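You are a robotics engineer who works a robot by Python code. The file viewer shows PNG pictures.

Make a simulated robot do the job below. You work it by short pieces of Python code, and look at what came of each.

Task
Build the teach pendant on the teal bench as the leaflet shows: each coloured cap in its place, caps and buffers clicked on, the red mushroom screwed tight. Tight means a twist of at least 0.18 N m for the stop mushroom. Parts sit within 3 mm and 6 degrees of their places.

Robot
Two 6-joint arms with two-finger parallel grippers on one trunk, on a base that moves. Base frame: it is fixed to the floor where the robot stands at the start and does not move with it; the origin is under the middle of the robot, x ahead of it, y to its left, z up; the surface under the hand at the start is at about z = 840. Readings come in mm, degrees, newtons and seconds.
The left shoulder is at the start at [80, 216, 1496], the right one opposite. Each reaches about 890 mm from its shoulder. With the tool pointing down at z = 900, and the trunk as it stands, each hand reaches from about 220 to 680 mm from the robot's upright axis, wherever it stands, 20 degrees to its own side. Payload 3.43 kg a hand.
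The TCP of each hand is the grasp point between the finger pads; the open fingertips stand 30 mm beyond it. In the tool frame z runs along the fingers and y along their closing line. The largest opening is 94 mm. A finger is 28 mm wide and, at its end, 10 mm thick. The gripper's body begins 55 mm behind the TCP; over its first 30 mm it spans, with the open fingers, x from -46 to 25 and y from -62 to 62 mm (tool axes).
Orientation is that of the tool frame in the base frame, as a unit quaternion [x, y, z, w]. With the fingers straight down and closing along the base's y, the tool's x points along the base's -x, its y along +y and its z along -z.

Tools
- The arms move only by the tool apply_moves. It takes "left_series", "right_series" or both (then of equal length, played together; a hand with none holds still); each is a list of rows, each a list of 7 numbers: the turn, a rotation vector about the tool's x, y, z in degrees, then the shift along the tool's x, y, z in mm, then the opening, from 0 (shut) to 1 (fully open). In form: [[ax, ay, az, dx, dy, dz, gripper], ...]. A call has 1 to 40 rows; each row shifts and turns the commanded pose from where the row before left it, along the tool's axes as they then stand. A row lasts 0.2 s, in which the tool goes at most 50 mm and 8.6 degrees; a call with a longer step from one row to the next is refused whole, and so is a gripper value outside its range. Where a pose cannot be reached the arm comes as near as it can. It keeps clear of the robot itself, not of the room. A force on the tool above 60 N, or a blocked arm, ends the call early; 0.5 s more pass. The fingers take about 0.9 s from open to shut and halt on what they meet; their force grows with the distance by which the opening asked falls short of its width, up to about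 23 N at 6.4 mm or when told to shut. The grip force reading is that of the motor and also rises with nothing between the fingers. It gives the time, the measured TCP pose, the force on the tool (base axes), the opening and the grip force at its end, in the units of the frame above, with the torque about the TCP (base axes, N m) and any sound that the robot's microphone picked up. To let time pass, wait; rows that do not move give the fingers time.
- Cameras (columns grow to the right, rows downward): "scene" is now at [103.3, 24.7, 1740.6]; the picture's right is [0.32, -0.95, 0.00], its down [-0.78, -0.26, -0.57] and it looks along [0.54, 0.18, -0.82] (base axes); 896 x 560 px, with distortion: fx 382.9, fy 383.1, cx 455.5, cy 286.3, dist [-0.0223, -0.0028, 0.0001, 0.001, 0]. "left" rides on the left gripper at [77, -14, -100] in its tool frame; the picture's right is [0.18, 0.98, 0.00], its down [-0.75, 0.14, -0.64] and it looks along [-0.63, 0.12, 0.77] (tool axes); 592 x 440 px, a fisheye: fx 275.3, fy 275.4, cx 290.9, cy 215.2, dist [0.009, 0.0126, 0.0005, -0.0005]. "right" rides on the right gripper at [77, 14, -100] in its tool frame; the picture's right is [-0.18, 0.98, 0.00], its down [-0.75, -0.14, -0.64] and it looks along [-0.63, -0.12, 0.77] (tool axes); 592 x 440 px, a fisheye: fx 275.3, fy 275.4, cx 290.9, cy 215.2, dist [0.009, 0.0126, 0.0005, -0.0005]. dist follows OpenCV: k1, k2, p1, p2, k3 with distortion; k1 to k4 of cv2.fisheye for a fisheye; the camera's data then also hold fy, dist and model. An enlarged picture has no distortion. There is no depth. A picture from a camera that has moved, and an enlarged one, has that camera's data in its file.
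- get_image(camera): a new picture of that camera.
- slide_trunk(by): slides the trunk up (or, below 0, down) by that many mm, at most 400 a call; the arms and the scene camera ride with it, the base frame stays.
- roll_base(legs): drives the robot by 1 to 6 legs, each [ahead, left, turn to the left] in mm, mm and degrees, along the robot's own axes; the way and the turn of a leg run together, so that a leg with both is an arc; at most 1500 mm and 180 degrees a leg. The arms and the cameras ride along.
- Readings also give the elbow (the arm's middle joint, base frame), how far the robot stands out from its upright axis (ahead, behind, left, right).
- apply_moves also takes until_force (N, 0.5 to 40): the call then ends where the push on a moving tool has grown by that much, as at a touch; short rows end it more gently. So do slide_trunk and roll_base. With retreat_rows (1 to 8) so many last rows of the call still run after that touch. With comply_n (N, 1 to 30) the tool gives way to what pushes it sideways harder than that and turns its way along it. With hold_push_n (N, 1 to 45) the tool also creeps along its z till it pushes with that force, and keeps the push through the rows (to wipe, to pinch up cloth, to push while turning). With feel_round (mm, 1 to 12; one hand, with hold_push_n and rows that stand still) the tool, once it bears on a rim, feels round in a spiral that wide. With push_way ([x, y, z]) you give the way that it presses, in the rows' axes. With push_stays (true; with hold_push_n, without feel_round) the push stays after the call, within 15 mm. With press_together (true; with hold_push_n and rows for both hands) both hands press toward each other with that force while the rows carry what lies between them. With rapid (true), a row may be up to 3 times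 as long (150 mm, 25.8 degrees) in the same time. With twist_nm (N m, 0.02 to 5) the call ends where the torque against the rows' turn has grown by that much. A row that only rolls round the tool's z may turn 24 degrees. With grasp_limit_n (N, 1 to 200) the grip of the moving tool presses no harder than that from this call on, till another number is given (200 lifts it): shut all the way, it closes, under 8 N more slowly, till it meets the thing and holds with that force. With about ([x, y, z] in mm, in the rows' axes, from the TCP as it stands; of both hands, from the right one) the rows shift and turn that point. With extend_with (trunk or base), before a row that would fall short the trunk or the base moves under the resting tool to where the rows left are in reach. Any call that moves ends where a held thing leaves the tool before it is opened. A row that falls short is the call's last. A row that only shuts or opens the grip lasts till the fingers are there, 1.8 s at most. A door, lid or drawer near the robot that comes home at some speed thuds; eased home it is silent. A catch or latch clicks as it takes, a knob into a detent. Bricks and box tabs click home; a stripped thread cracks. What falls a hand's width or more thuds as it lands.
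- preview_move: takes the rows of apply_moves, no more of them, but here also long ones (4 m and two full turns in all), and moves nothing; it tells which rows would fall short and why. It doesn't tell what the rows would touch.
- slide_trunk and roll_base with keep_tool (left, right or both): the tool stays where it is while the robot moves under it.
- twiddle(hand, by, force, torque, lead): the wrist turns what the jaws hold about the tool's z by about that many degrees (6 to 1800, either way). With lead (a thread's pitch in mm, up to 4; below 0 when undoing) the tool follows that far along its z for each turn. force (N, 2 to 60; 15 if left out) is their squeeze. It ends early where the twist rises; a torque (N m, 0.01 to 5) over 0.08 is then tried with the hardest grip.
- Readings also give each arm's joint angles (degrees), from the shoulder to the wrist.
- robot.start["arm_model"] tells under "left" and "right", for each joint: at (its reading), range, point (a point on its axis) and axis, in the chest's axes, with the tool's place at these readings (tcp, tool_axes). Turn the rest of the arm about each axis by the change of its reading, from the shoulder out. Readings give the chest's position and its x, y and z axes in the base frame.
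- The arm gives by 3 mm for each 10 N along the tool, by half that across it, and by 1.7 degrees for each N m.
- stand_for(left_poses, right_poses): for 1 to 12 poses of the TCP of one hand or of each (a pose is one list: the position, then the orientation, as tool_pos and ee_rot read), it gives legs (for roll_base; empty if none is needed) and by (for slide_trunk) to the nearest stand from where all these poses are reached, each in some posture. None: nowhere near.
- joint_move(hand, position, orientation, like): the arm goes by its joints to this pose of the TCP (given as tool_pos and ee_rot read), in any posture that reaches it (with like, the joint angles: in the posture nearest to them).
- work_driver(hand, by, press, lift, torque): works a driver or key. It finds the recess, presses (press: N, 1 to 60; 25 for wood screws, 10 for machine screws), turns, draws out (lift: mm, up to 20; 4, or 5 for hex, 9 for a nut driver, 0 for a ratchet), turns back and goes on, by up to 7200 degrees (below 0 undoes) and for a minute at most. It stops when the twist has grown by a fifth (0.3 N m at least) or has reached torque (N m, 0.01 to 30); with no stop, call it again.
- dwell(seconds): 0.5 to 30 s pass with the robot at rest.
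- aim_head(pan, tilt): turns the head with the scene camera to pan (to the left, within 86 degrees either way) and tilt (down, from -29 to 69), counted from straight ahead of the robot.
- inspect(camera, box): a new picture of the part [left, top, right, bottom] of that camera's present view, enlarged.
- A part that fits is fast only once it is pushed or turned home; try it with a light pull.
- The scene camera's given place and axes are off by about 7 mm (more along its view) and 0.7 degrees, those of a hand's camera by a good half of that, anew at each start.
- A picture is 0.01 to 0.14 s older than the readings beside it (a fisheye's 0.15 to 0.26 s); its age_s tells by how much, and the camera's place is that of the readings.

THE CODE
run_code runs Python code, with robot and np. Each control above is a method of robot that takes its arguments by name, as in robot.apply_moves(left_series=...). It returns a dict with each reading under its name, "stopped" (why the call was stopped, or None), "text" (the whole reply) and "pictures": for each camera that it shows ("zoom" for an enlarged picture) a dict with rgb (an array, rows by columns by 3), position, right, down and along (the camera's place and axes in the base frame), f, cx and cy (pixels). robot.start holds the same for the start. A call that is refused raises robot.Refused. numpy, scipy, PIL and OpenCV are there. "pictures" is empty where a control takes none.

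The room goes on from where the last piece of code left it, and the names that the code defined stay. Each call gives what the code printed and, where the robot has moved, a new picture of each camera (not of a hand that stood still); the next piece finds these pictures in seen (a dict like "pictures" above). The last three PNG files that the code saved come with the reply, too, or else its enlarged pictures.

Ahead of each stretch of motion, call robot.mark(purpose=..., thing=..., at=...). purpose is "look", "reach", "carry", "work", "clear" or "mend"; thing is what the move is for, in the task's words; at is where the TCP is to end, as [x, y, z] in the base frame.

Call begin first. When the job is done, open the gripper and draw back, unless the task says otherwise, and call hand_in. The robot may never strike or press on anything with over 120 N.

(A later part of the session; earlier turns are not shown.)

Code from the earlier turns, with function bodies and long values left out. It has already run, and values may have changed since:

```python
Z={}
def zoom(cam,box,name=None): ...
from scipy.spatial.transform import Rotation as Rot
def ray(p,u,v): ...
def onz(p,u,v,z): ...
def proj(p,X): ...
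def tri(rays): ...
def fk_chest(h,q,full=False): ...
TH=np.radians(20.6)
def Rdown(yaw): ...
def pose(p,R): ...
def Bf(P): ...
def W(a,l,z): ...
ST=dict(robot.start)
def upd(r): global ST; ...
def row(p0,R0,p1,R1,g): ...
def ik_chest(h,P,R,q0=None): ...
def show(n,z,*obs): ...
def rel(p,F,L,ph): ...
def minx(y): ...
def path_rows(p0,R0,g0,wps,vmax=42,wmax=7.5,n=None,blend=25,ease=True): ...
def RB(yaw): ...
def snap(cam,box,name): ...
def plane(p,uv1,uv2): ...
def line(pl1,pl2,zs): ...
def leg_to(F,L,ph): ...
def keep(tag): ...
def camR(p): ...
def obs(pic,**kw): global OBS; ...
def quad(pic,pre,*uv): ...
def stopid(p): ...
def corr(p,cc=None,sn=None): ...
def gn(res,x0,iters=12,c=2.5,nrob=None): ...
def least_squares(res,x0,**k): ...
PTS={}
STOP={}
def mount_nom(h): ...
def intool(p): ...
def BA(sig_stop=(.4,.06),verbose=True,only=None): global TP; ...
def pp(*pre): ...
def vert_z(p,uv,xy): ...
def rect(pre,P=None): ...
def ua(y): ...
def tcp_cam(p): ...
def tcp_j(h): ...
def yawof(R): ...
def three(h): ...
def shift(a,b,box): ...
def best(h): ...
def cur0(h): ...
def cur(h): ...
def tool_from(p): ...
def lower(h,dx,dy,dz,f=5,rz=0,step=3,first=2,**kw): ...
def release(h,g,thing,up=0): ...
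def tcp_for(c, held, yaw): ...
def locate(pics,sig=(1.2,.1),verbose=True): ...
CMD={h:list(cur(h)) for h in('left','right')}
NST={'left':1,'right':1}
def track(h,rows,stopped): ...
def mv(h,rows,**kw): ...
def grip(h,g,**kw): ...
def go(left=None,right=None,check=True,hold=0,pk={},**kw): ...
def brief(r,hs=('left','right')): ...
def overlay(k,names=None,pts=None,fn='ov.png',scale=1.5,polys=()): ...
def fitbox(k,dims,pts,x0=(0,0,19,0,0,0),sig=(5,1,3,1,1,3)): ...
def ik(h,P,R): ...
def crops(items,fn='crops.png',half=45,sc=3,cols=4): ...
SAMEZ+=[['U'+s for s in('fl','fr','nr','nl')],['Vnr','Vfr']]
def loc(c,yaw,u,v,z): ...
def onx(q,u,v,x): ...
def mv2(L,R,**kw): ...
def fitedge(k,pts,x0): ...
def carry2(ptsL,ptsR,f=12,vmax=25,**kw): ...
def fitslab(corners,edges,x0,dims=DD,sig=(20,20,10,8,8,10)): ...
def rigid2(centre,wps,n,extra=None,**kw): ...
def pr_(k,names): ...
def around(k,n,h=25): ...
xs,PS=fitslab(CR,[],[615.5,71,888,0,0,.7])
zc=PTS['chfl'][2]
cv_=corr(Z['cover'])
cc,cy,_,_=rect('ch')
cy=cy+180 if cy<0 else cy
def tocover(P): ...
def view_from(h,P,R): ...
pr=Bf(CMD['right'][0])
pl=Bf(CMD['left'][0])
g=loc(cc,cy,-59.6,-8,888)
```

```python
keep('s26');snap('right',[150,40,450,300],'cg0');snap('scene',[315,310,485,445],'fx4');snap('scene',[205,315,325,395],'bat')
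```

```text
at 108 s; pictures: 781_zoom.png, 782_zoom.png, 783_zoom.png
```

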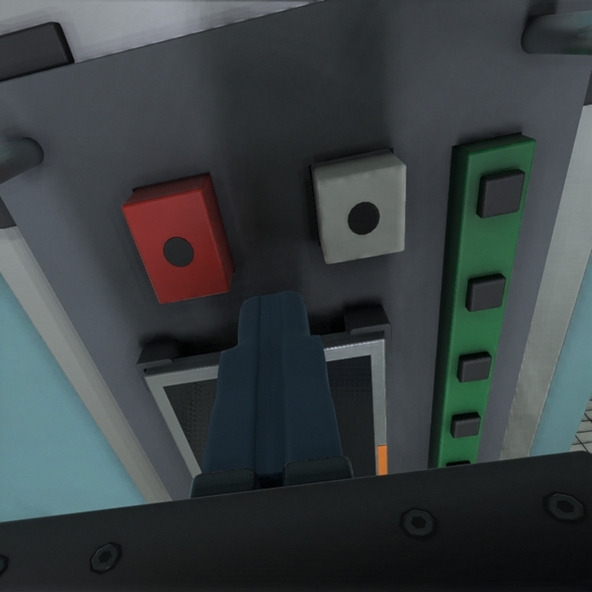

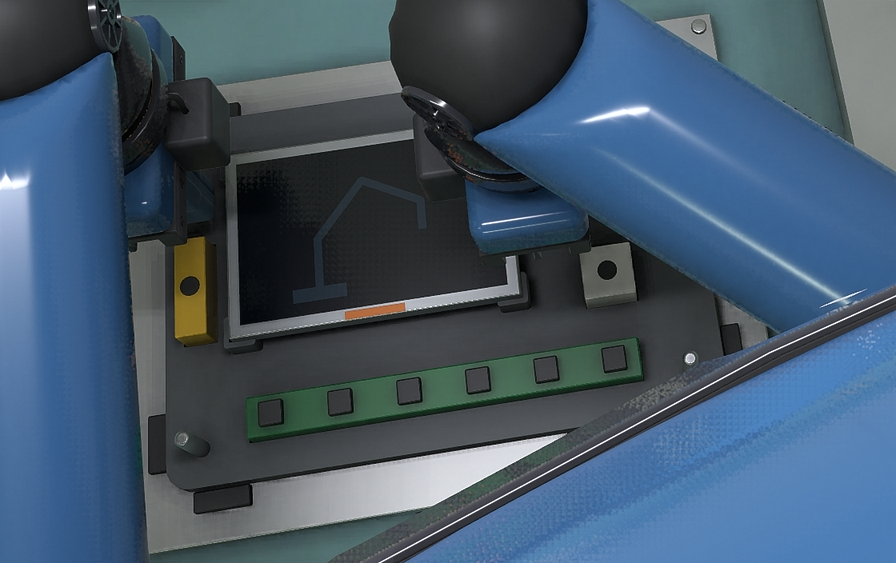

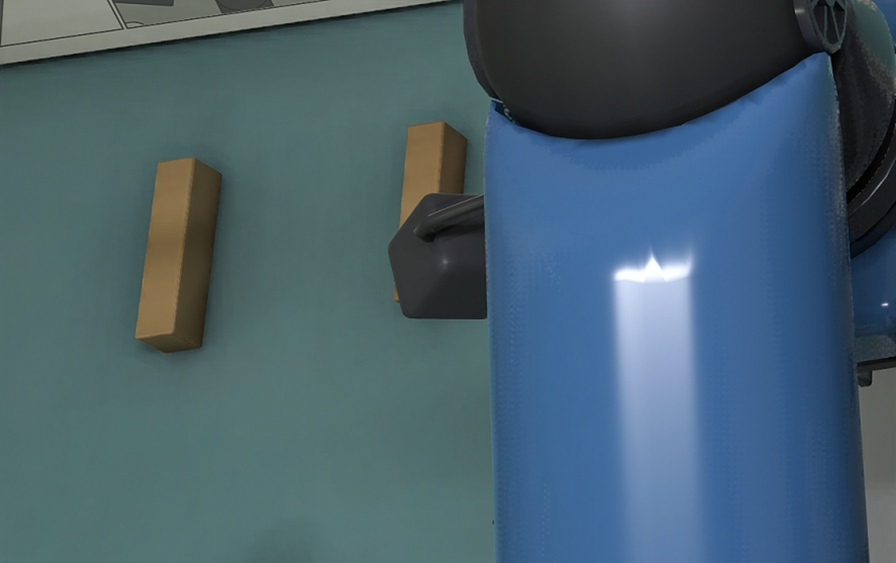

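```python
def stand_now():
    x,y,hd=ST['robot x, y, heading'];b=Bf([x,y,0]);return b[0],b[1],hd-np.degrees(TH)
def as_now(stand,P,yaw,dz=0):
    F0,L0,p0=stand_now();F,L,ph=stand;rl=rel(P[:2],F,L,ph);c,s=np.cos(np.radians(p0)),np.sin(np.radians(p0))
    return W(F0+c*rl[0]-s*rl[1],L0+s*rl[0]+c*rl[1],P[2]-dz),RB(yaw-ph+p0)
def feas(h,stand,P,yaw,dz=0):
    Pw,Rw=as_now(stand,P,yaw,dz);p0,R0=CMD[h]
    t=robot.preview_move(**{h+'_series':[row(p0,R0,Pw,Rw,0.5)]})['text']
    return 'ok' if 'every row' in t else ('alt' if 'another posture' in t else 'NO')
print(stand_now())
TB=[('right','cpick',(640,-340,888),.8),('right','cpickH',(640,-340,950),.8),('right','buf1',(494,-441,878),-45),('right','buf1H',(494,-441,950),-45),('right','pnr',(522,-81,925),-89),('right','cplace',(538,33,950),-89),
    ('left','buf4',(513,389,878),0),('left','buf4H',(513,389,950),0),('left','gcap',(518,249,876),-89),('left','pcap',(510,327,876),-89),('left','key5',(531,-10,920),-89),('left','pfr',(675,-81,925),-45),('left','rcap',(831,20,876),-89)]
bak={h:CMD[h] for h in CMD}
for stand in ((285,20,0),(270,30,0),(270,0,5),(255,30,0)):
    print(stand,[(n,feas(h,stand,P,y)) for h,n,P,y in TB])
```

```text
(np.float64(275.7063872201538), np.float64(-70.83415875134415), np.float64(29.4))
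(285, 20, 0) [('cpick', 'ok'), ('cpickH', 'ok'), ('buf1', 'alt'), ('buf1H', 'alt'), ('pnr', 'ok'), ('cplace', 'NO'), ('buf4', 'NO'), ('buf4H', 'NO'), ('gcap', 'ok'), ('pcap', 'NO'), ('key5', 'ok'), ('pfr', 'NO'), ('rcap', 'ok')]
(270, 30, 0) [('cpick', 'ok'), ('cpickH', 'ok'), ('buf1', 'alt'), ('buf1H', 'alt'), ('pnr', 'ok'), ('cplace', 'NO'), ('buf4', 'NO'), ('buf4H', 'NO'), ('gcap', 'ok'), ('pcap', 'NO'), ('key5', 'ok'), ('pfr', 'NO'), ('rcap', 'ok')]
(270, 0, 5) [('cpick', 'ok'), ('cpickH', 'ok'), ('buf1', 'NO'), ('buf1H', 'NO'), ('pnr', 'ok'), ('cplace', 'NO'), ('buf4', 'NO'), ('buf4H', 'NO'), ('gcap', 'ok'), ('pcap', 'NO'), ('key5', 'ok'), ('pfr', 'NO'), ('rcap', 'ok')]
(255, 30, 0) [('cpick', 'ok'), ('cpickH', 'ok'), ('buf1', 'alt'), ('buf1H', 'alt'), ('pnr', 'ok'), ('cplace', 'NO'), ('buf4', 'NO'), ('buf4H', 'NO'), ('gcap', 'ok'), ('pcap', 'NO'), ('key5', 'ok'), ('pfr', 'NO'), ('rcap', 'ok')]
at 108 s; pictures: scene
```

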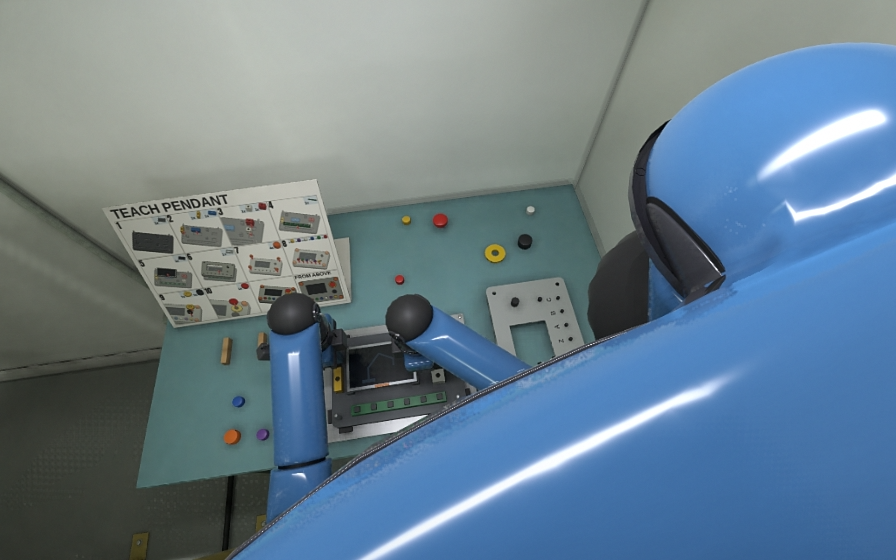

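```python
HD=ST['robot x, y, heading']
def rw(x,y,z,yaw):
    Rz=Rot.from_euler('z',HD[2],degrees=True).as_matrix();return Rz@np.array([x,y,0.])+[HD[0],HD[1],z],Rdown(HD[2]+yaw)
def seq(h,poses):
    p,R=CMD[h];o=[]
    for P,Rr in poses: o.append(row(p,R,P,Rr,.5));p,R=P,Rr
    return o
park=rw(420,380,950,-60)
for z in (878,950):
    o=[]
    for ang in (10,20,30,40,50,60,70,85,100):
        d=np.array([np.cos(np.radians(ang)),-np.sin(np.radians(ang))]);best=None
        for rad in range(340,100,-12):
            a=np.array([80,-216])+d*400;b_=np.array([80,-216])+d*rad;m=np.array([80,-216])+400*np.array([np.cos(np.radians(ang/2)),-np.sin(np.radians(ang/2))])
            t=robot.preview_move(right_series=seq('right',[rw(470,-200,940,0),rw(*m,940,-ang/2),rw(*a,z,-ang),rw(*b_,z,-ang)]),left_series=seq('left',[park]*4))['text']
            if 'every row' not in t: break
            best=rad
        q,_=ik_chest('right',np.r_[np.array([80,-216])+d*(best or 340),z-1446],Rdown(-ang))
        o.append((ang,best,fk_chest('right',q,True)[2][3][:2].round(0).tolist()))
    print(z,o)
```

```text
878 [(10, 112, [-119.0, -180.0]), (20, 196, [-36.0, -174.0]), (30, 244, [15.0, -178.0]), (40, 268, [40.0, -183.0]), (50, 280, [54.0, -186.0]), (60, 280, [60.0, -182.0]), (70, 280, [66.0, -179.0]), (85, 268, [75.0, -165.0]), (100, 280, [86.0, -177.0])]
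950 [(10, 112, [-124.0, -179.0]), (20, 196, [-32.0, -175.0]), (30, 232, [10.0, -175.0]), (40, 256, [37.0, -180.0]), (50, 268, [52.0, -182.0]), (60, 268, [58.0, -178.0]), (70, 268, [65.0, -175.0]), (85, 268, [76.0, -172.0]), (100, 268, [87.0, -173.0])]
at 108 s; pictures: scene
```

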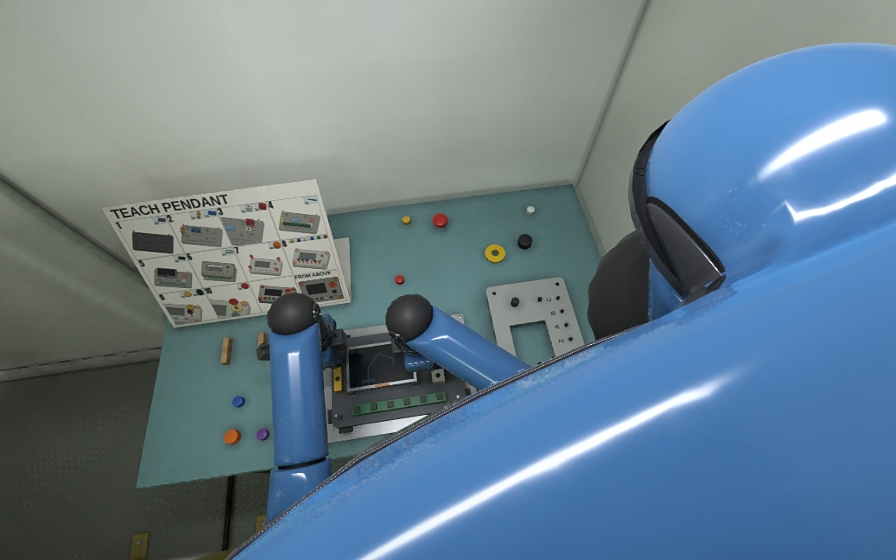

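```python
def margin(h,P,stand,rmax=572):
    x,y=rel(P[:2],*stand);y=y if h=='right' else -y
    d=np.array([x-80,y+216]);rad=np.linalg.norm(d);ang=np.degrees(np.arctan2(-d[1],d[0]))
    m=[rmax-rad,rad-np.interp(ang,[0,10,20,30,40,50,100],[110,115,196,244,268,280,280]),(104-ang)*5]
    if y>-170: m.append(x-np.interp(y,[-170,-20,0,40,80,120,160,220,300],[195,195,210,228,255,298,330,378,440]))
    return min(m)
def search(tasks,Fs=range(120,300,10),Ls=range(-120,200,10),Ps=range(-15,36,5)):
    out=[]
    for ph in Ps:
        Fmax=445-15-max(105*np.cos(np.radians(ph))+110*abs(np.sin(np.radians(ph))),129*np.cos(np.radians(ph))+53*abs(np.sin(np.radians(ph))))
        bb=max(((min(margin(h,P,(F,L,ph)) for h,P in tasks),F,L,ph) for F in Fs if F<=Fmax for L in Ls))
        out.append((round(bb[0]),)+bb[1:])
    return out
T6=[('right',(640,-340)),('right',(538,33))]
T7=[('right',(494,-441)),('right',(522,-81)),('left',(513,389)),('left',(625,257)),('left',(520,162)),('left',(674,163)),('left',(693,262)),('left',(676,-80))]
T8=[('left',(518,249)),('left',(510,327)),('left',(585,385)),('left',(530,91)),('left',(530,57)),('left',(531,-10)),('left',(529,125))]
print('6+7',search(T6+T7));print('6+7+8',search(T6+T7+T8));print('+rcap L',search(T6+T7+T8+[('left',(831,20))]));print('+rcap R',search(T6+T7+T8+[('right',(831,20)),('right',(529,125))]))
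TC=[('right',(994,-349)),('right',(531,23)),('right',(1010,-12)),('right',(531,-44)),('right',(870,-229)),('right',(896,-310)),('right',(984,-102)),('right',(634,-48)),('right',(575,-48))]
print('C',search(TC,Ps=range(10,56,5)));print('C+8',search(TC+T8+[('right',(831,20)),('right',(529,125))],Ps=range(10,56,5)))
```

```text
6+7 [(61, 120, -20, -15), (72, 130, -40, -10), (79, 140, -60, -5), (76, 140, -100, 0), (48, 130, -110, 5), (40, 240, 50, 10), (27, 220, 20, 15), (13, 220, 0, 20), (1, 200, -30, 25), (-12, 190, -50, 30), (-25, 190, -80, 35)]
6+7+8 [(26, 120, -30, -15), (55, 120, -60, -10), (76, 130, -80, -5), (76, 140, -100, 0), (48, 130, -110, 5), (31, 210, 20, 10), (23, 210, 10, 15), (10, 200, -10, 20), (1, 200, -30, 25), (-12, 190, -50, 30), (-25, 190, -80, 35)]
+rcap L [(4, 140, -60, -15), (9, 160, -80, -10), (12, 180, -100, -5), (13, 200, -120, 0), (3, 250, 20, 5), (0, 270, 20, 10), (-11, 270, 0, 15), (-22, 270, -10, 20), (-33, 270, -40, 25), (-46, 270, -60, 30), (-62, 270, -80, 35)]
+rcap R [(-27, 220, 190, -15), (8, 240, 180, -10), (12, 220, 140, -5), (24, 220, 100, 0), (35, 230, 40, 5), (30, 210, 30, 10), (23, 210, 10, 15), (10, 200, -10, 20), (1, 200, -30, 25), (-12, 190, -50, 30), (-25, 190, -80, 35)]
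C [(-49, 290, 50, 10), (-33, 290, 30, 15), (-17, 290, 20, 20), (-12, 280, 10, 25), (1, 280, -10, 30), (8, 280, -40, 35), (13, 270, -40, 40), (15, 270, -80, 45), (21, 270, -90, 50), (29, 270, -120, 55)]
C+8 [(-49, 290, 40, 10), (-38, 290, 10, 15), (-28, 290, -20, 20), (-25, 280, -40, 25), (-15, 280, -60, 30), (-8, 280, -90, 35), (-8, 270, -110, 40), (-21, 270, -120, 45), (-51, 200, -120, 50), (-83, 270, -120, 55)]
at 108 s; pictures: none, as the robot has not moved
```

```python
SB=(230,40,5)
gB=Bf(loc(cc,cy,-59.6,-8,950))
PR,RR=as_now(SB,gB,cy-90);PL,RL=as_now(SB,(625,260,950),-25)
pr=Bf(CMD['right'][0]);pl=Bf(CMD['left'][0])
robot.mark(purpose='reach',thing='cover',at=W(*gB).tolist())
r=go(right=[(W(pr[0]+5,pr[1]-8,950),RB(88),0),(PR,RR,1)],left=[(W(pl[0],pl[1]+8,950),RB(-86),0),(PL,RL,.5)],pk=dict(vmax=38,blend=22))
def drive(stand):
    x0,y0,h0=ST['robot x, y, heading'];lg=leg_to(*stand)
    r=upd(robot.roll_base(legs=[lg]));brief(r)
    for h in CMD: CMD[h]=list(cur(h));NST[h]=1
    print('stand',np.round(stand_now(),1));return r
if r: r=drive(SB)
```

```text
t=112.1 left B=[545.3 292.2 949.6] yaw=-0.65 tilt=[ 0.1  -0.09] F=[-0.1  0.1 -0.4] T=[-0.05 -0.05 -0.02] w=50.1 gf=0.1 right B=[ 805.1 -247.9  950.7] yaw=25.41 tilt=[0.38 0.21] F=[0.3 0.5 0. ] T=[-0.03 -0.02  0.04] w=92.1 gf=0.0 
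 miss {'left': (array([ 0.8, -0.5, -0.4]), array([ 0.09, -0.1 ,  0.05])), 'right': (array([-1. , -0.7,  0.7]), array([-0.03, -0.43, -0.17]))}
t=114.0 left B=[627.2 257.8 951.1] yaw=-25.19 tilt=[-0.07  0.02] F=[ 0.3 -0.2  0.5] T=[0.   0.   0.01] w=46.9 gf=0.1 right B=[ 639.1 -340.3  950.4] yaw=0.76 tilt=[0.35 0.14] F=[-0.3 -0.7  0.1] T=[-0.01  0.04 -0.03] w=92.1 gf=0.0 
stand [228.6  44.6   4.5]
at 114 s; pictures: scene, right, left
```

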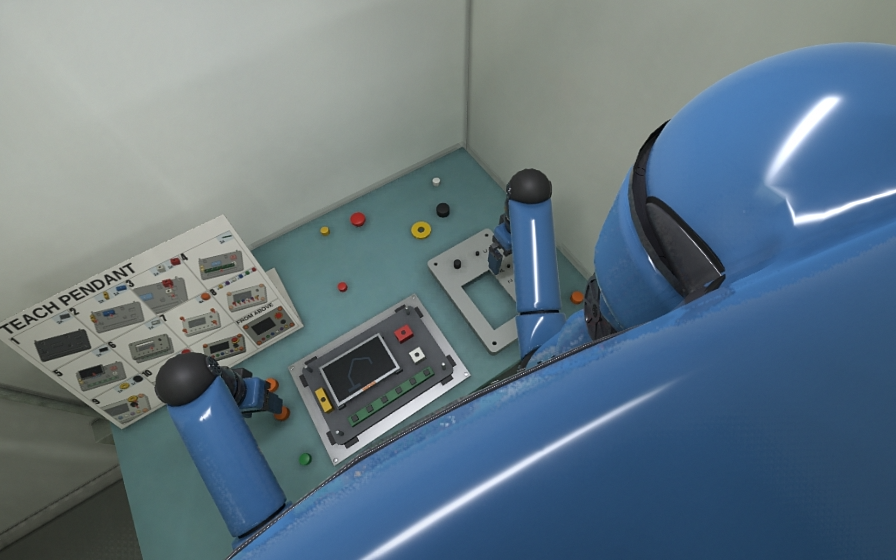

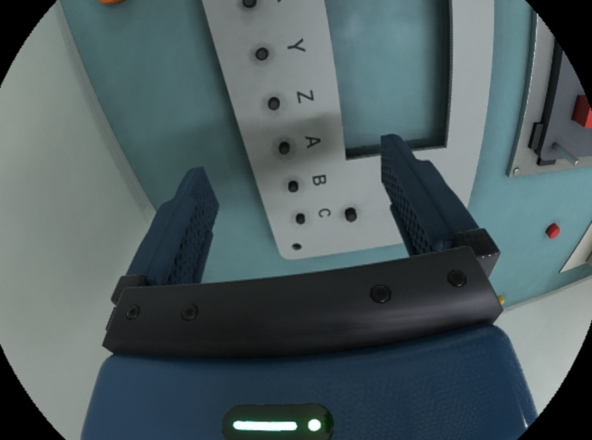

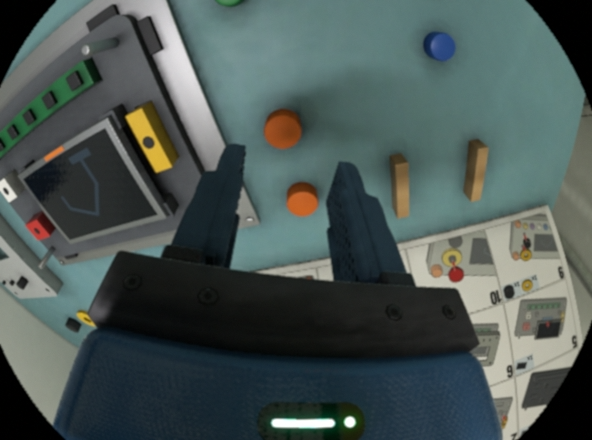

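```python
keep('s27');snap('right',[215,20,465,270],'cv1');snap('scene',[415,222,535,360],'cv2');snap('scene',[280,288,480,470],'fx5')
```

```text
at 114 s; pictures: 1024_zoom.png, 1025_zoom.png, 1026_zoom.png
```

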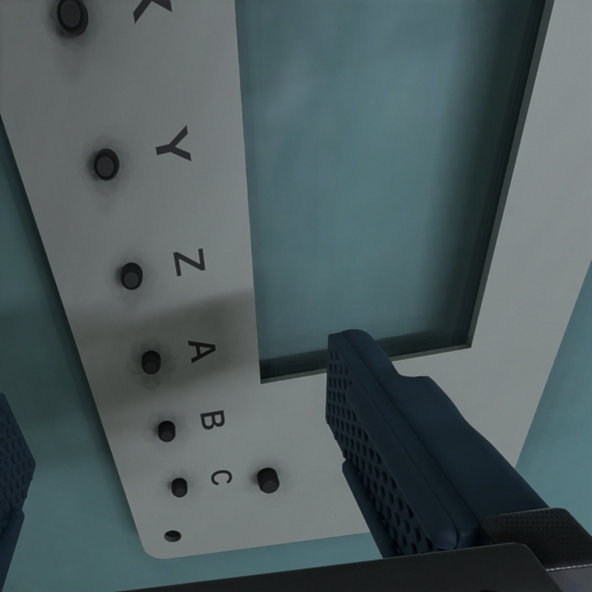

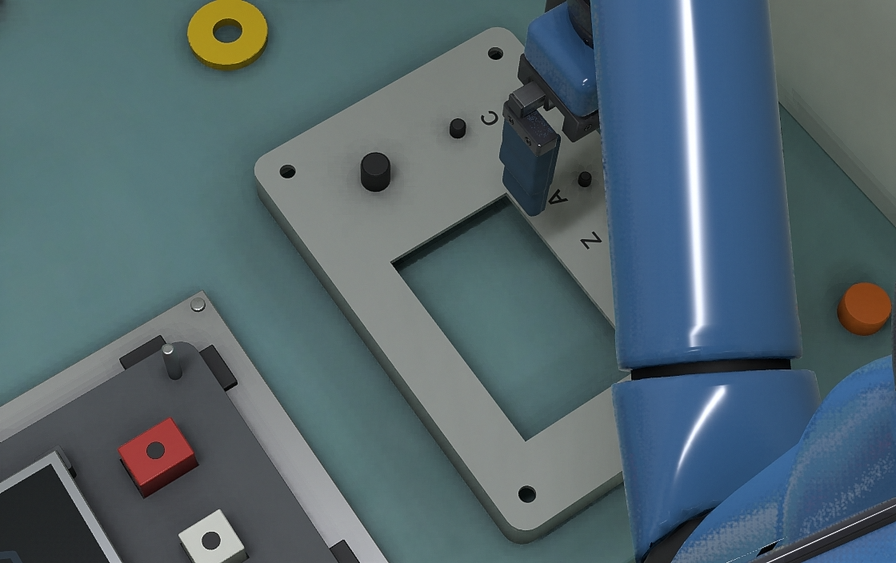

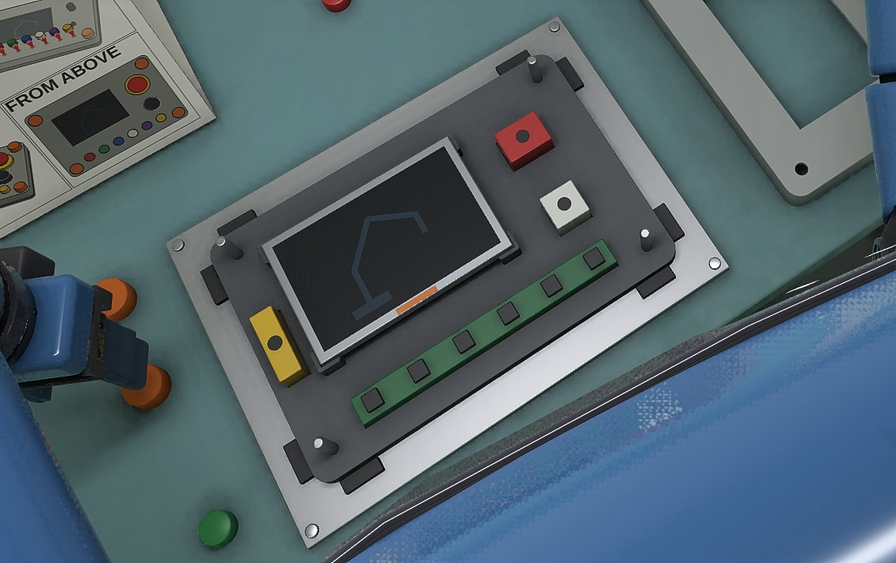

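```python
obs('cv1',c1=(70,16),c2=(105,165),c3=(131,278),c4=(151,366),c5=(167,434),c6=(180,490),kstem=(270,484),chnr=(172,536),cwnr=(261,383),cwfr=(470,347))
obs('cv2',chnr=(495,53),chfr=(287,171),chfl=(527,494),mstem=(375,162),kstem=(457,124),c4=(585,176),cwfr=(390,263),cwfl=(525,440),cwnr=(507,195),s2=(197,304),pfr=(167,349),ring=(228,30),buf1=(866,305))
obs('cover',cwfr=(245,197),cwnr=(401,191),cwnl=(454,416),cwfl=(285,423),buf1=(738,488));obs('cover2',cwfr=(283,406),cwnr=(513,371))
obs('r2',cwfr=(437,357),cwnr=(365,392),cwnl=(275,293),cwfl=(355,242),buf1=(135,324))
obs('fx5',s1=(178,245),s2=(554,26),s3=(714,264),s4=(311,531),pfl=(220,241),pfr=(532,61),pnr=(645,234),pnl=(319,444),chfl=(801,168),gcap=(214,528))
obs('s27right',s2=(516,172),pfr=(576,161))
SAMEZ[3]+=['cwfl','cwfr','cwnl','cwnr']
names=BA(sig_stop=(1.1,.1))
cc,cy,la,ll=rect('ch');print(cc,cy,la,ll,rect('p'))
CV={n:tocover(PTS[n]) for n in names if n.startswith(('ch','cw','mstem','kstem')) or n in['c%d'%i for i in range(1,7)]}
print({n:v.round(1).tolist() for n,v in CV.items()});pp('buf1')
Pt,Rt=tool_from(Z['cv1']);print('tool by sight',Bf(Pt),yawof(Rt),Bf(CMD['right'][0]))
print('plate',vert_z(Z['cv1'],(300,371),onz(corr(Z['cv1']),300,376.5,cc[2])),'edge',tocover(onz(corr(Z['cv1']),60,300,cc[2])))
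```

```text
rms 0.9 worst [('r2fix', 'pnr', 3.2, 1.2), ('r2fix', 'Bnl', 2.8, 2.5), ('b2', 'Rfl', 2.7, 1.7), ('s6right', 'buf3', 2.6, 1.2), ('rhw', 'Unr', 2.5, 0.9), ('cv2', 'cwnr', 2.3, 1.4)]
scene [-6.4   5.28  1.98 -0.71 -0.56 -0.37] +- [1.27 1.42 1.36 0.08 0.08 0.06]
left [ 0.31 -0.95  2.69  0.05  0.08  0.11] +- [0.38 0.84 1.03 0.16 0.12 0.08]
right [-1.41 -0.12  5.16 -0.24  0.08  0.41] +- [0.19 0.76 0.97 0.07 0.05 0.05]
tips [ 2.47 29.   -0.63 13.78]
[ 631.42 -280.28  866.53] 90.83577695834414 154.062090262492 244.31172679264338 (array([597.63,  41.02, 895.09]), np.float64(0.7053388490878019), np.float64(154.04864664854009), np.float64(243.6546970804391))
{'chfl': [77.0, 122.1, -0.0], 'chnl': [-77.0, 122.2, 0.0], 'chnr': [-77.0, -122.1, 0.0], 'chfr': [77.1, -122.2, -0.0], 'mstem': [35.2, -89.5, 15.0], 'kstem': [-23.9, -88.2, 8.1], 'c6': [-66.9, -85.2, 6.1], 'c5': [-66.9, -51.0, 6.1], 'c4': [-67.1, -17.3, 6.1], 'c3': [-67.1, 16.9, 6.1], 'c2': [-67.2, 51.0, 6.1], 'c1': [-67.5, 84.5, 6.1], 'cwnr': [-23.8, -36.6, 0.0], 'cwfr': [59.9, -36.6, -0.0], 'cwfl': [59.7, 96.6, -0.0], 'cwnl': [-23.9, 96.6, -0.0]}
buf1 [ 497.5 -440.6  855.9]
tool by sight [ 637.91 -339.45  951.  ] 0.8879209737966027 [ 639.11 -340.34  950.42]
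plate (np.float64(862.6451135987451), np.float64(0.9417905358077749)) edge [-95.66  12.6    0.  ]
at 114 s; pictures: none, as the robot has not moved
```

```python
def by_sight(h,Pt,target):
    """world waypoint for the command chain that brings the seen tool position Pt to target"""
    return CMD[h][0]+(np.array(target)-Pt)
g=loc(cc,cy,-59.6,-8,887)
robot.mark(purpose='reach',thing='cover',at=g.tolist())
r=go(right=[(by_sight('right',Pt,g),RB(cy-90),1)],pk=dict(vmax=18))
```

```text
t=115.7 right B=[ 641.3 -339.5  888.1] yaw=0.86 tilt=[ 0.1  -0.21] F=[-0.5  0.4 -0.1] T=[ 0.04  0.04 -0.01] w=92.1 gf=0.1 
 miss {'right': (array([-0.2,  1.2,  1.7]), array([ 0.21, -0.1 , -0.02]))}
at 116 s; pictures: scene, right
```

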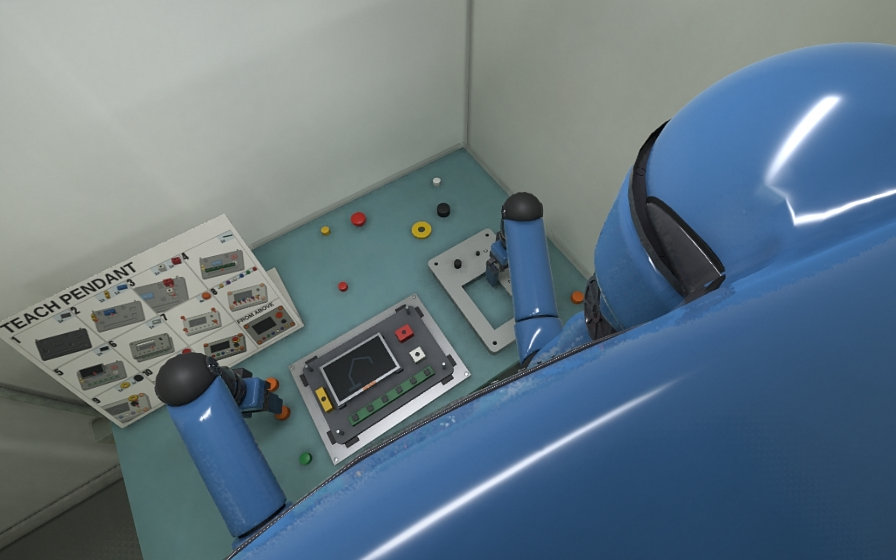

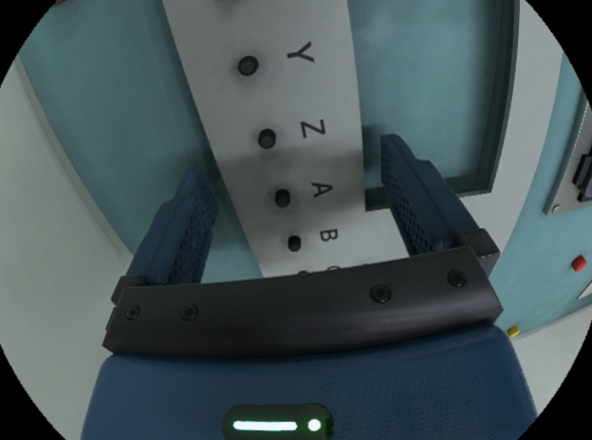

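```python
keep('s28');snap('right',[170,20,450,290],'cg1')
```

```text
at 116 s; pictures: 1030_zoom.png
```

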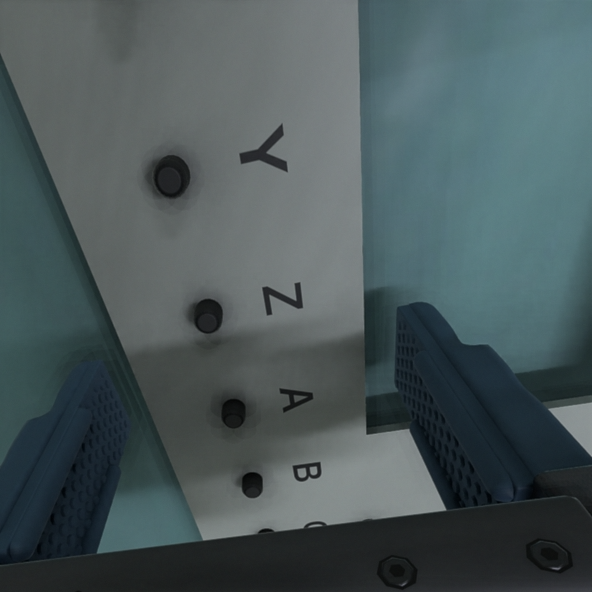

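```python
obs('cg1',c2=(171,180),c3=(208,322),c4=(233,420),c5=(253,490),cwnr=(366,434));obs('s28right',cwfr=(492,193),s2=(555,209))
Pt,Rt=locate(['cg1','s28right']);print(Bf(Pt),yawof(Rt),'cover top in tool',Rt.T@(PTS['cwnr']-Pt))
dz=(Rt.T@(PTS['cwnr']-Pt))[2]-20.5
robot.mark(purpose='reach',thing='cover',at=ST['right_tool_pos'])
if dz>1: r=mv('right',[[0,0,0,0,0,dz,.88],[0,0,0,0,0,0,0]])
else: r=grip('right',0)
snap('right',[170,20,450,290],'cg2')
```

```text
locate [-0.65 -0.34  0.51  0.01  0.03 -0.06] rms 0.92 worst ('s28right', 'cwfr') 1.6
[ 640.67 -339.7   887.48] 0.9691108923432997 cover top in tool [-28.28  35.76  20.88]
t=117.4 right B=[ 640.1 -339.   887.3] yaw=0.85 tilt=[ 0.05 -0.18] F=[0.  0.1 0.2] T=[-0.03 -0.03 -0.02] w=71.0 gf=23.0
at 117 s; pictures: scene, right, 1032_zoom.png
```

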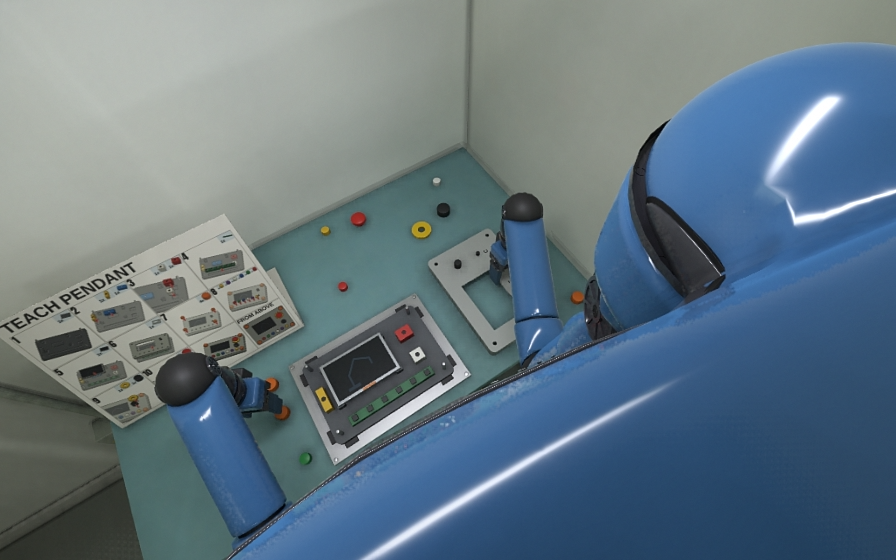

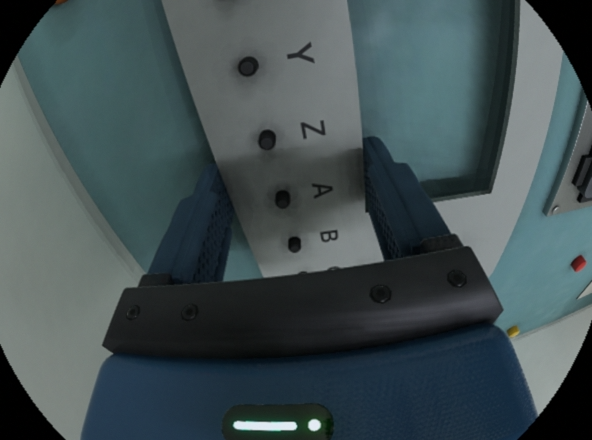

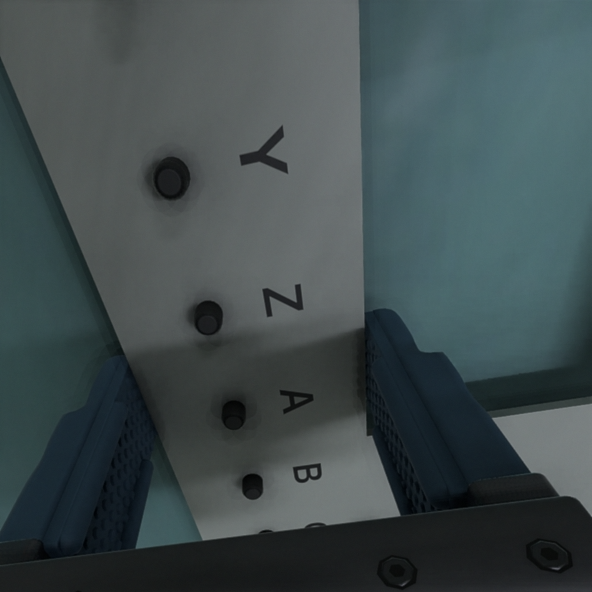

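```python
keep('s29')
robot.mark(purpose='carry',thing='cover',at=(CMD['right'][0]+[0,0,25]).tolist())
r=mv('right',[[0,0,0,0,0,-z,0] for z in(2,5,7,7,4,0,0)])
snap('right',[170,20,450,290],'cg3');snap('right',[440,140,540,240],'cg3b')
```

```text
t=118.9 right B=[ 639.6 -339.1  912.5] yaw=0.94 tilt=[-0.02 -0.33] F=[ 0.7  0.1 -3.4] T=[-0.12  0.03  0.02] w=71.0 gf=22.9
at 119 s; pictures: scene, right, 1035_zoom.png, 1036_zoom.png
```

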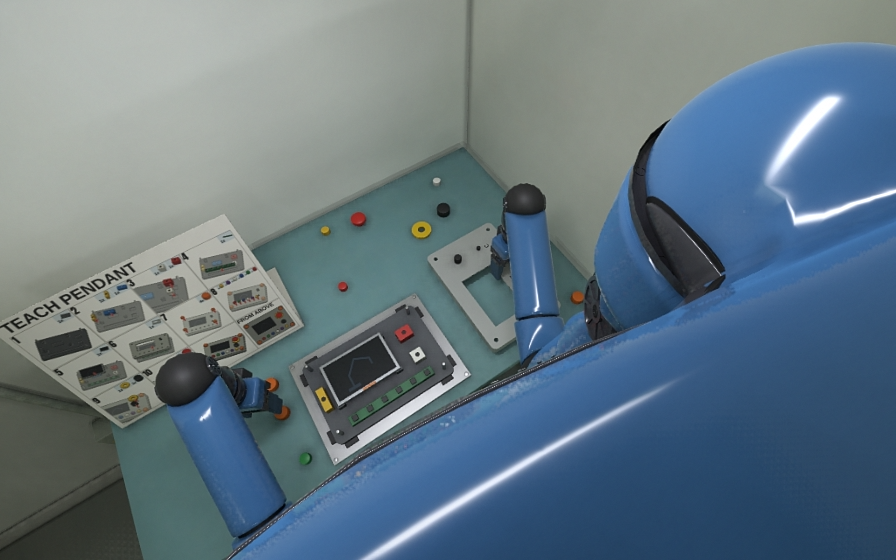

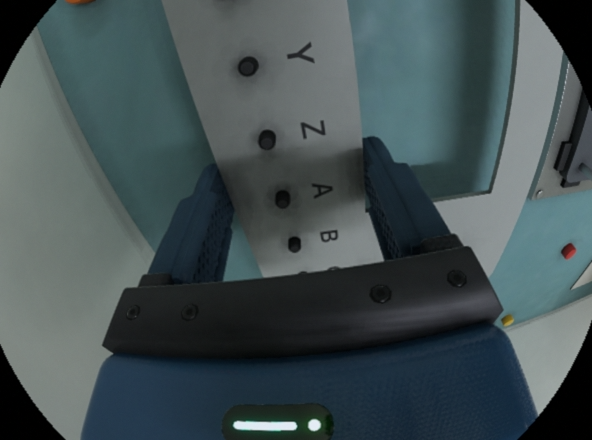

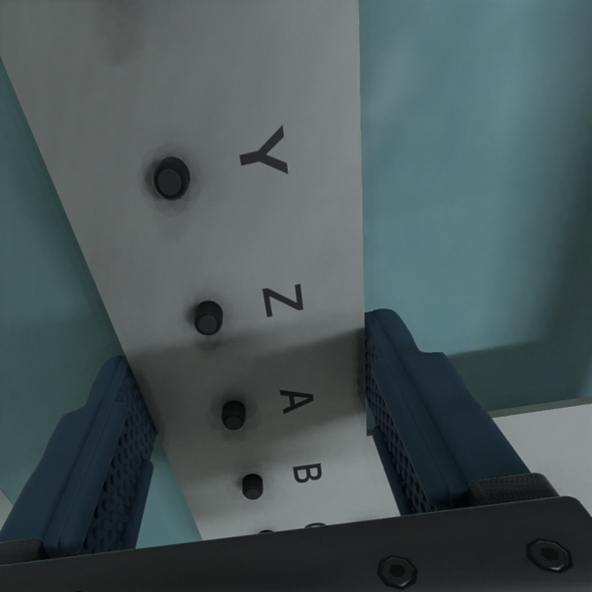

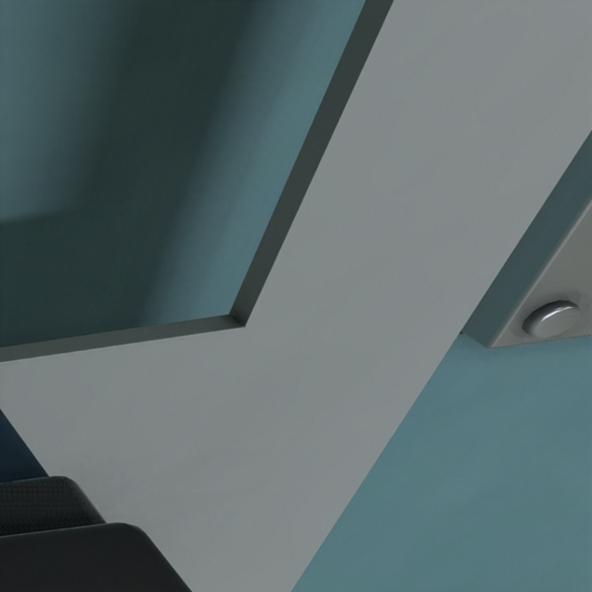

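```python
pc,py,_,_=rect('p');yw=py-90
t=tcp_for(pc,np.array([8.3,59.6,0]),yw);p0=Bf(CMD['right'][0]);print(t)
robot.mark(purpose='carry',thing='cover',at=W(t[0],t[1],929).tolist())
r=go(right=[(W(p0[0],p0[1],953),RB(.85),0),(W(t[0],t[1],953),RB(yw),0),(W(t[0],t[1],929),RB(yw),0)],pk=dict(vmax=20,wmax=5,blend=10))
```

```text
[538.14  31.99 895.09]
t=124.4 right B=[539.1  31.7 930. ] yaw=-89.15 tilt=[-0.16  0.28] F=[-0.6  0.1 -2.6] T=[0.03 0.14 0.03] w=71.0 gf=22.9 
 miss {'right': (array([ 1. , -0.2,  1. ]), array([ 0.15,  0.28, -0.15]))}
at 124 s; pictures: scene, right
```

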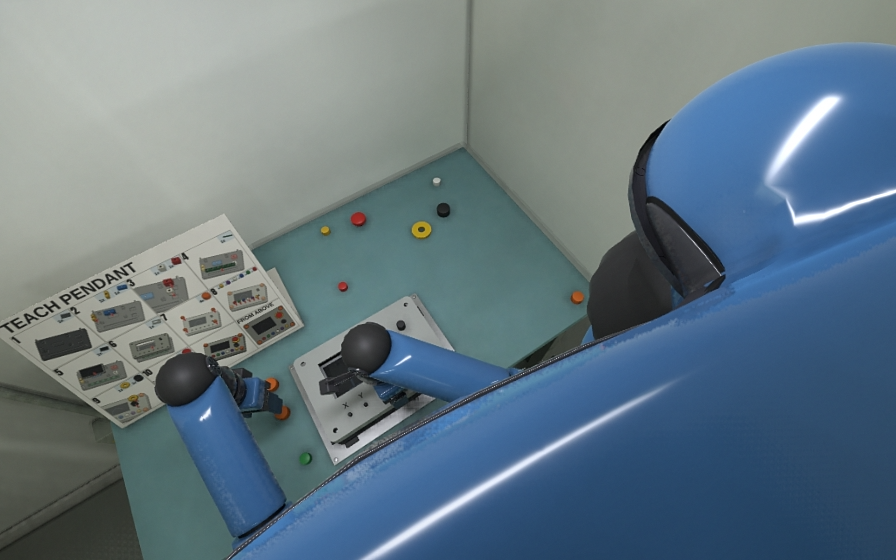

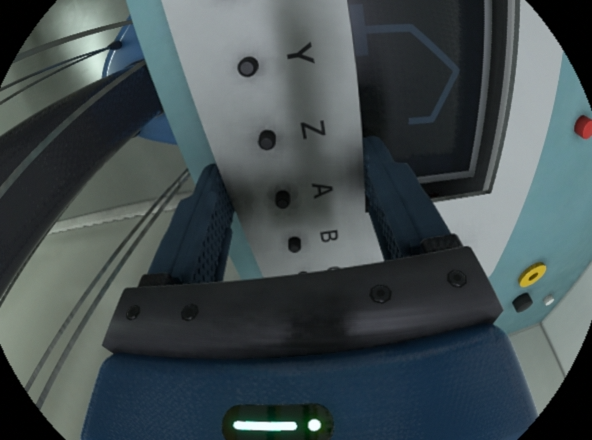

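```python
keep('s30');snap('scene',[280,288,480,470],'ch1');snap('left',[40,10,170,140],'ch1l');snap('right',[330,10,560,290],'ch1r')
```

```text
at 124 s; pictures: 1041_zoom.png, 1042_zoom.png, 1043_zoom.png
```

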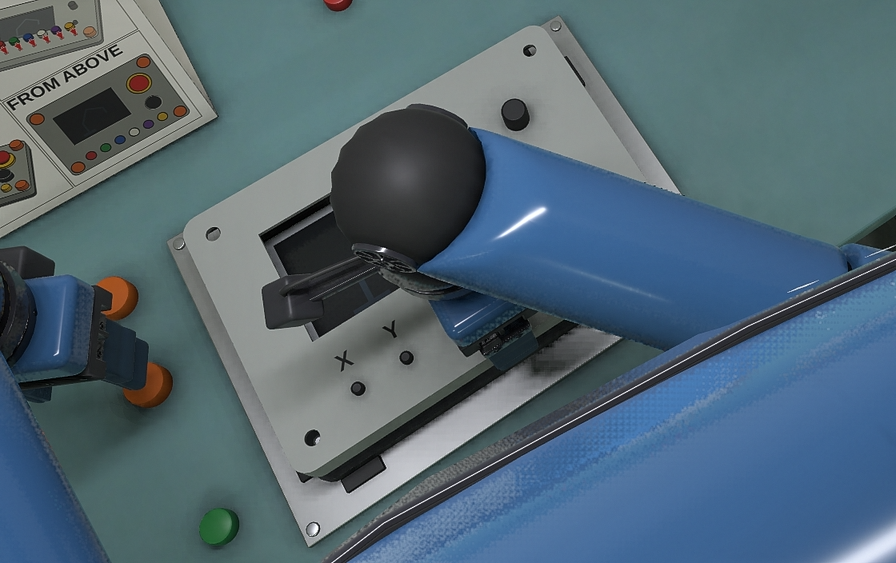

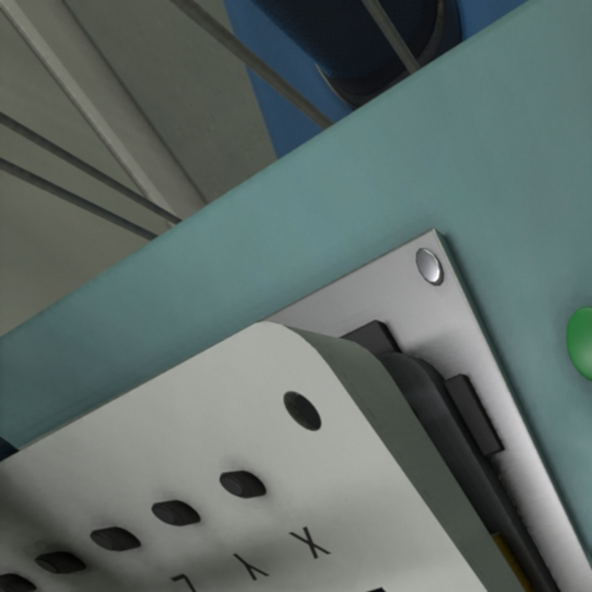

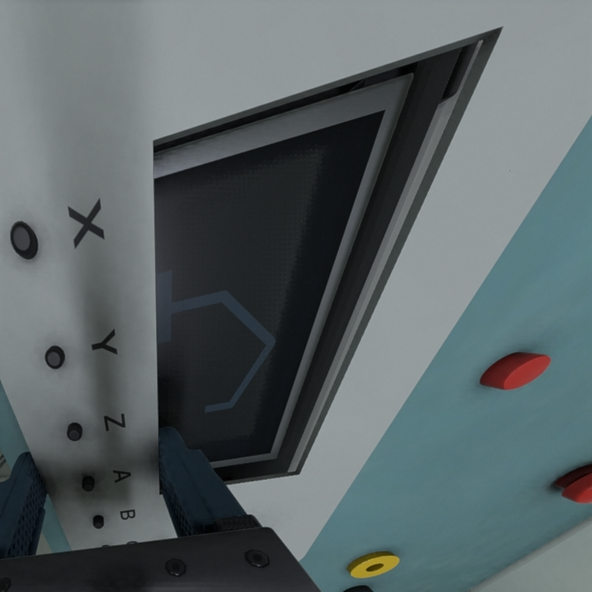

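```python
snap('scene',[270,335,420,470],'ch1a');snap('scene',[365,275,470,345],'ch1b');snap('left',[180,170,280,270],'ch1m')
def at(k,P,h): return (k,tuple(proj(corr(Z[k]),P)[0].round(0)),h)
up=np.array([0,0,14.])
crops([at('ch1a',PTS['pfl']+up,22),at('ch1a',PTS['pnl']+up,22),at('ch1b',PTS['pfr']+up,36),at('ch1a',PTS['s1'],22),at('ch1a',PTS['s4'],22),at('ch1b',PTS['s2'],36),at('ch1m',PTS['s1'],45),at('ch1m',PTS['pfl']+up,45)])
print([at('ch1a',PTS[n],0)[1] for n in('pfl','pnl','s1','s4')],[at('ch1b',PTS[n],0)[1] for n in('pfr','s2')])
```

```text
[(np.float64(289.0), np.float64(128.0)), (np.float64(420.0), np.float64(399.0)), (np.float64(231.0), np.float64(133.0)), (np.float64(411.0), np.float64(517.0))] [(np.float64(363.0), np.float64(260.0)), (np.float64(421.0), np.float64(173.0))]
at 124 s; pictures: crops.png
```

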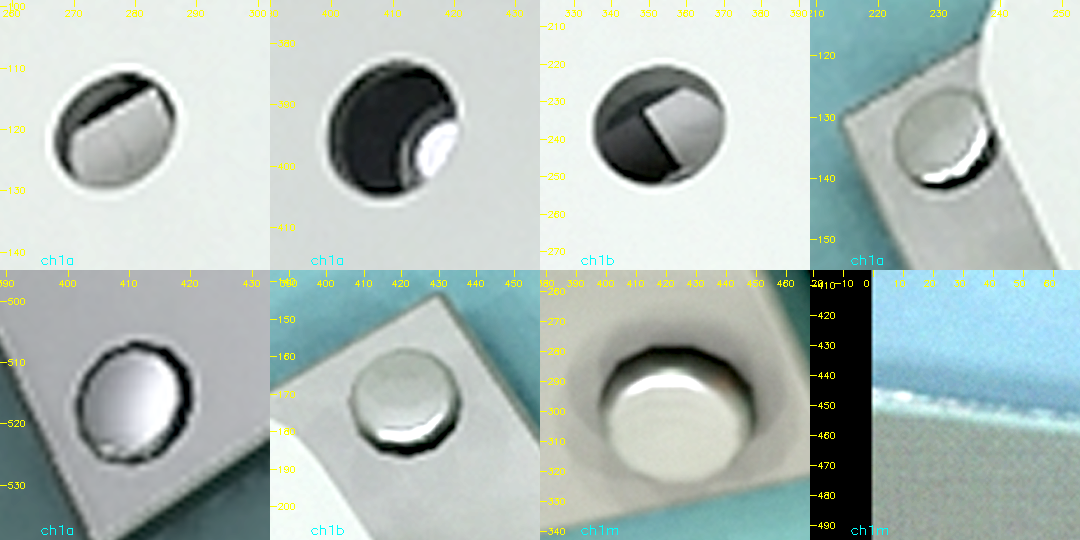

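```python
obs('ch1a',s1=(230.2,132.3),s4=(410,516.6));obs('ch1b',s2=(420.5,169));obs('ch1m',s1=(424,305));obs('ch1l',s4=(428,266));obs('s27left',pnl=(86,49),s1=(249,219),s2=(62,261))
print(stopid(Z['ch1l']),stopid(Z['s27left']))
locate(['ch1a','ch1b']);locate(['ch1m','ch1l']);STOP[stopid(Z['s27left'])]=STOP[stopid(Z['ch1l'])]
for n in('chfl','chnl','chnr','chfr'): CV[n]=np.array([77.0*(1 if n[2]=='f' else -1),121.95*(1 if n[3]=='l' else -1),0])
def fitcover(items,x0,sig=(10,10,3,.5,.5,3)):
    def P(x,m): return W(*(Rot.from_rotvec(np.radians(x[3:])).as_matrix()@m+x[:3]))
    def res(x): return np.r_[np.concatenate([(proj(corr(Z[k]),P(x,CV[n]))[0]-uv)/s for k,n,uv,s in items]),(x-x0)/np.array(sig)]
    s=gn(res,np.array(x0,float));print('cover',s.x,'res',s.fun[:-6].round(1));return s.x,(lambda n:Bf(P(s.x,CV[n])))
xc,PC=fitcover([('ch1a','chfl',(276.6,120.2),.6),('ch1a','chnl',(410.2,394),.6),('ch1b','chfr',(353,236.3),.8),('ch1l','chnl',(302,411),1.5),('ch1l','c1',(234,483),2.5),('ch1','mstem',(514,107),1.2)],[597.6,41,909,0,0,.7])
for n in('fl','fr','nl'): print(n,PC('ch'+n)-Bf(PTS['p'+n]))
print('nr',PC('chnr')-Bf(PTS['pnr']))
```

```text
('left', np.float64(417.6), np.float64(456.3), np.float64(1049.3), np.float64(0.638), np.float64(0.068), np.float64(-0.767)) ('left', np.float64(418.2), np.float64(455.4), np.float64(1049.6), np.float64(0.636), np.float64(0.066), np.float64(-0.768))
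locate [ 0.12  0.17  0.1  -0.02  0.01 -0.01] rms 0.24 worst ('ch1b', 's2') 0.4
Traceback (most recent call last):
  File "code114", line 4, in <module>
    locate(['ch1a','ch1b']);locate(['ch1m','ch1l']);STOP[stopid(Z['s27left'])]=STOP[stopid(Z['ch1l'])]
    ~~~~~~^^^^^^^^^^^^^^^^^
  File "code42", line 14, in locate
    return tool_from(Z[pics[0]])
  File "code33", line 8, in tool_from
    q=corr(p);m=intool(p);Rt=camR(q)@camR(m).T;return q['position']-Rt@m['position'],Rt
                ~~~~~~^^^
  File "code26", line 15, in intool
    t,R=MN[p['cam']];q=dict(p);q['position']=t;q['right'],q['down'],q['along']=R.T
        ~~^^^^^^^^^^
KeyError: 'scene'
at 124 s; pictures: none, as the robot has not moved
```

```python
_tf=tool_from
def tool_from(p): return None if p['cam']=='scene' else _tf(p)
obs('s27left',pnl=None,s1=None,s2=None)
locate(['ch1m','ch1l'])
for n in('chfl','chnl','chnr','chfr'): CV[n]=np.array([77.0*(1 if n[2]=='f' else -1),121.95*(1 if n[3]=='l' else -1),0])
def fitcover(items,x0,sig=(10,10,3,.5,.5,3)):
    def P(x,m): return W(*(Rot.from_rotvec(np.radians(x[3:])).as_matrix()@m+x[:3]))
    def res(x): return np.r_[np.concatenate([(proj(corr(Z[k]),P(x,CV[n]))[0]-uv)/s for k,n,uv,s in items]),(x-x0)/np.array(sig)]
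    s=gn(res,np.array(x0,float));print('cover',s.x,'res',s.fun[:-6].round(1));return s.x,(lambda n:Bf(P(s.x,CV[n])))
xc,PC=fitcover([('ch1a','chfl',(276.6,120.2),.6),('ch1a','chnl',(410.2,394),.6),('ch1b','chfr',(353,236.3),.8),('ch1l','chnl',(302,411),1.5),('ch1l','c1',(234,483),2.5),('ch1','mstem',(514,107),1.2)],[597.6,41,909,0,0,.7])
for n in('fl','fr','nl','nr'): print(n,PC('ch'+n)-Bf(PTS['p'+n]))
print(proj(corr(Z['ch1a']),PTS['pnl']))
```

```text
locate [-0.1  -0.91 -0.08  0.03 -0.01  0.01] rms 0.21 worst ('ch1m', 's1') 0.3
cover [597.77  41.23 910.1    0.32   0.     0.92] res [ 0.3  0.2 -0.1  0.1 -0.4 -0.3  0.4  0.2 -0.9  0.6  2.1  3.1]
fl [-0.5   0.64 15.67]
fr [ 0.71  0.47 14.34]
nl [-0.08  0.01 15.68]
nr [ 0.41 -0.28 14.34]
[[419.62 398.03]]
at 124 s; pictures: none, as the robot has not moved
```

```python
robot.mark(purpose='carry',thing='cover',at=W(538.5,32,912).tolist())
r=lower('right',0,-.2,18.5,f=3,rz=.21,first=2,step=2.5)
snap('scene',[280,288,480,470],'ch2');snap('left',[40,10,170,140],'ch2l')
```

```text
t=126.3 right B=[538.7  31.7 911.5] yaw=-89.59 tilt=[-0.06 -0.11] F=[ 0.3  0.6 -2.8] T=[-0.01  0.14 -0.01] w=71.0 gf=23.0
at 126 s; pictures: scene, right, 1048_zoom.png, 1049_zoom.png
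```

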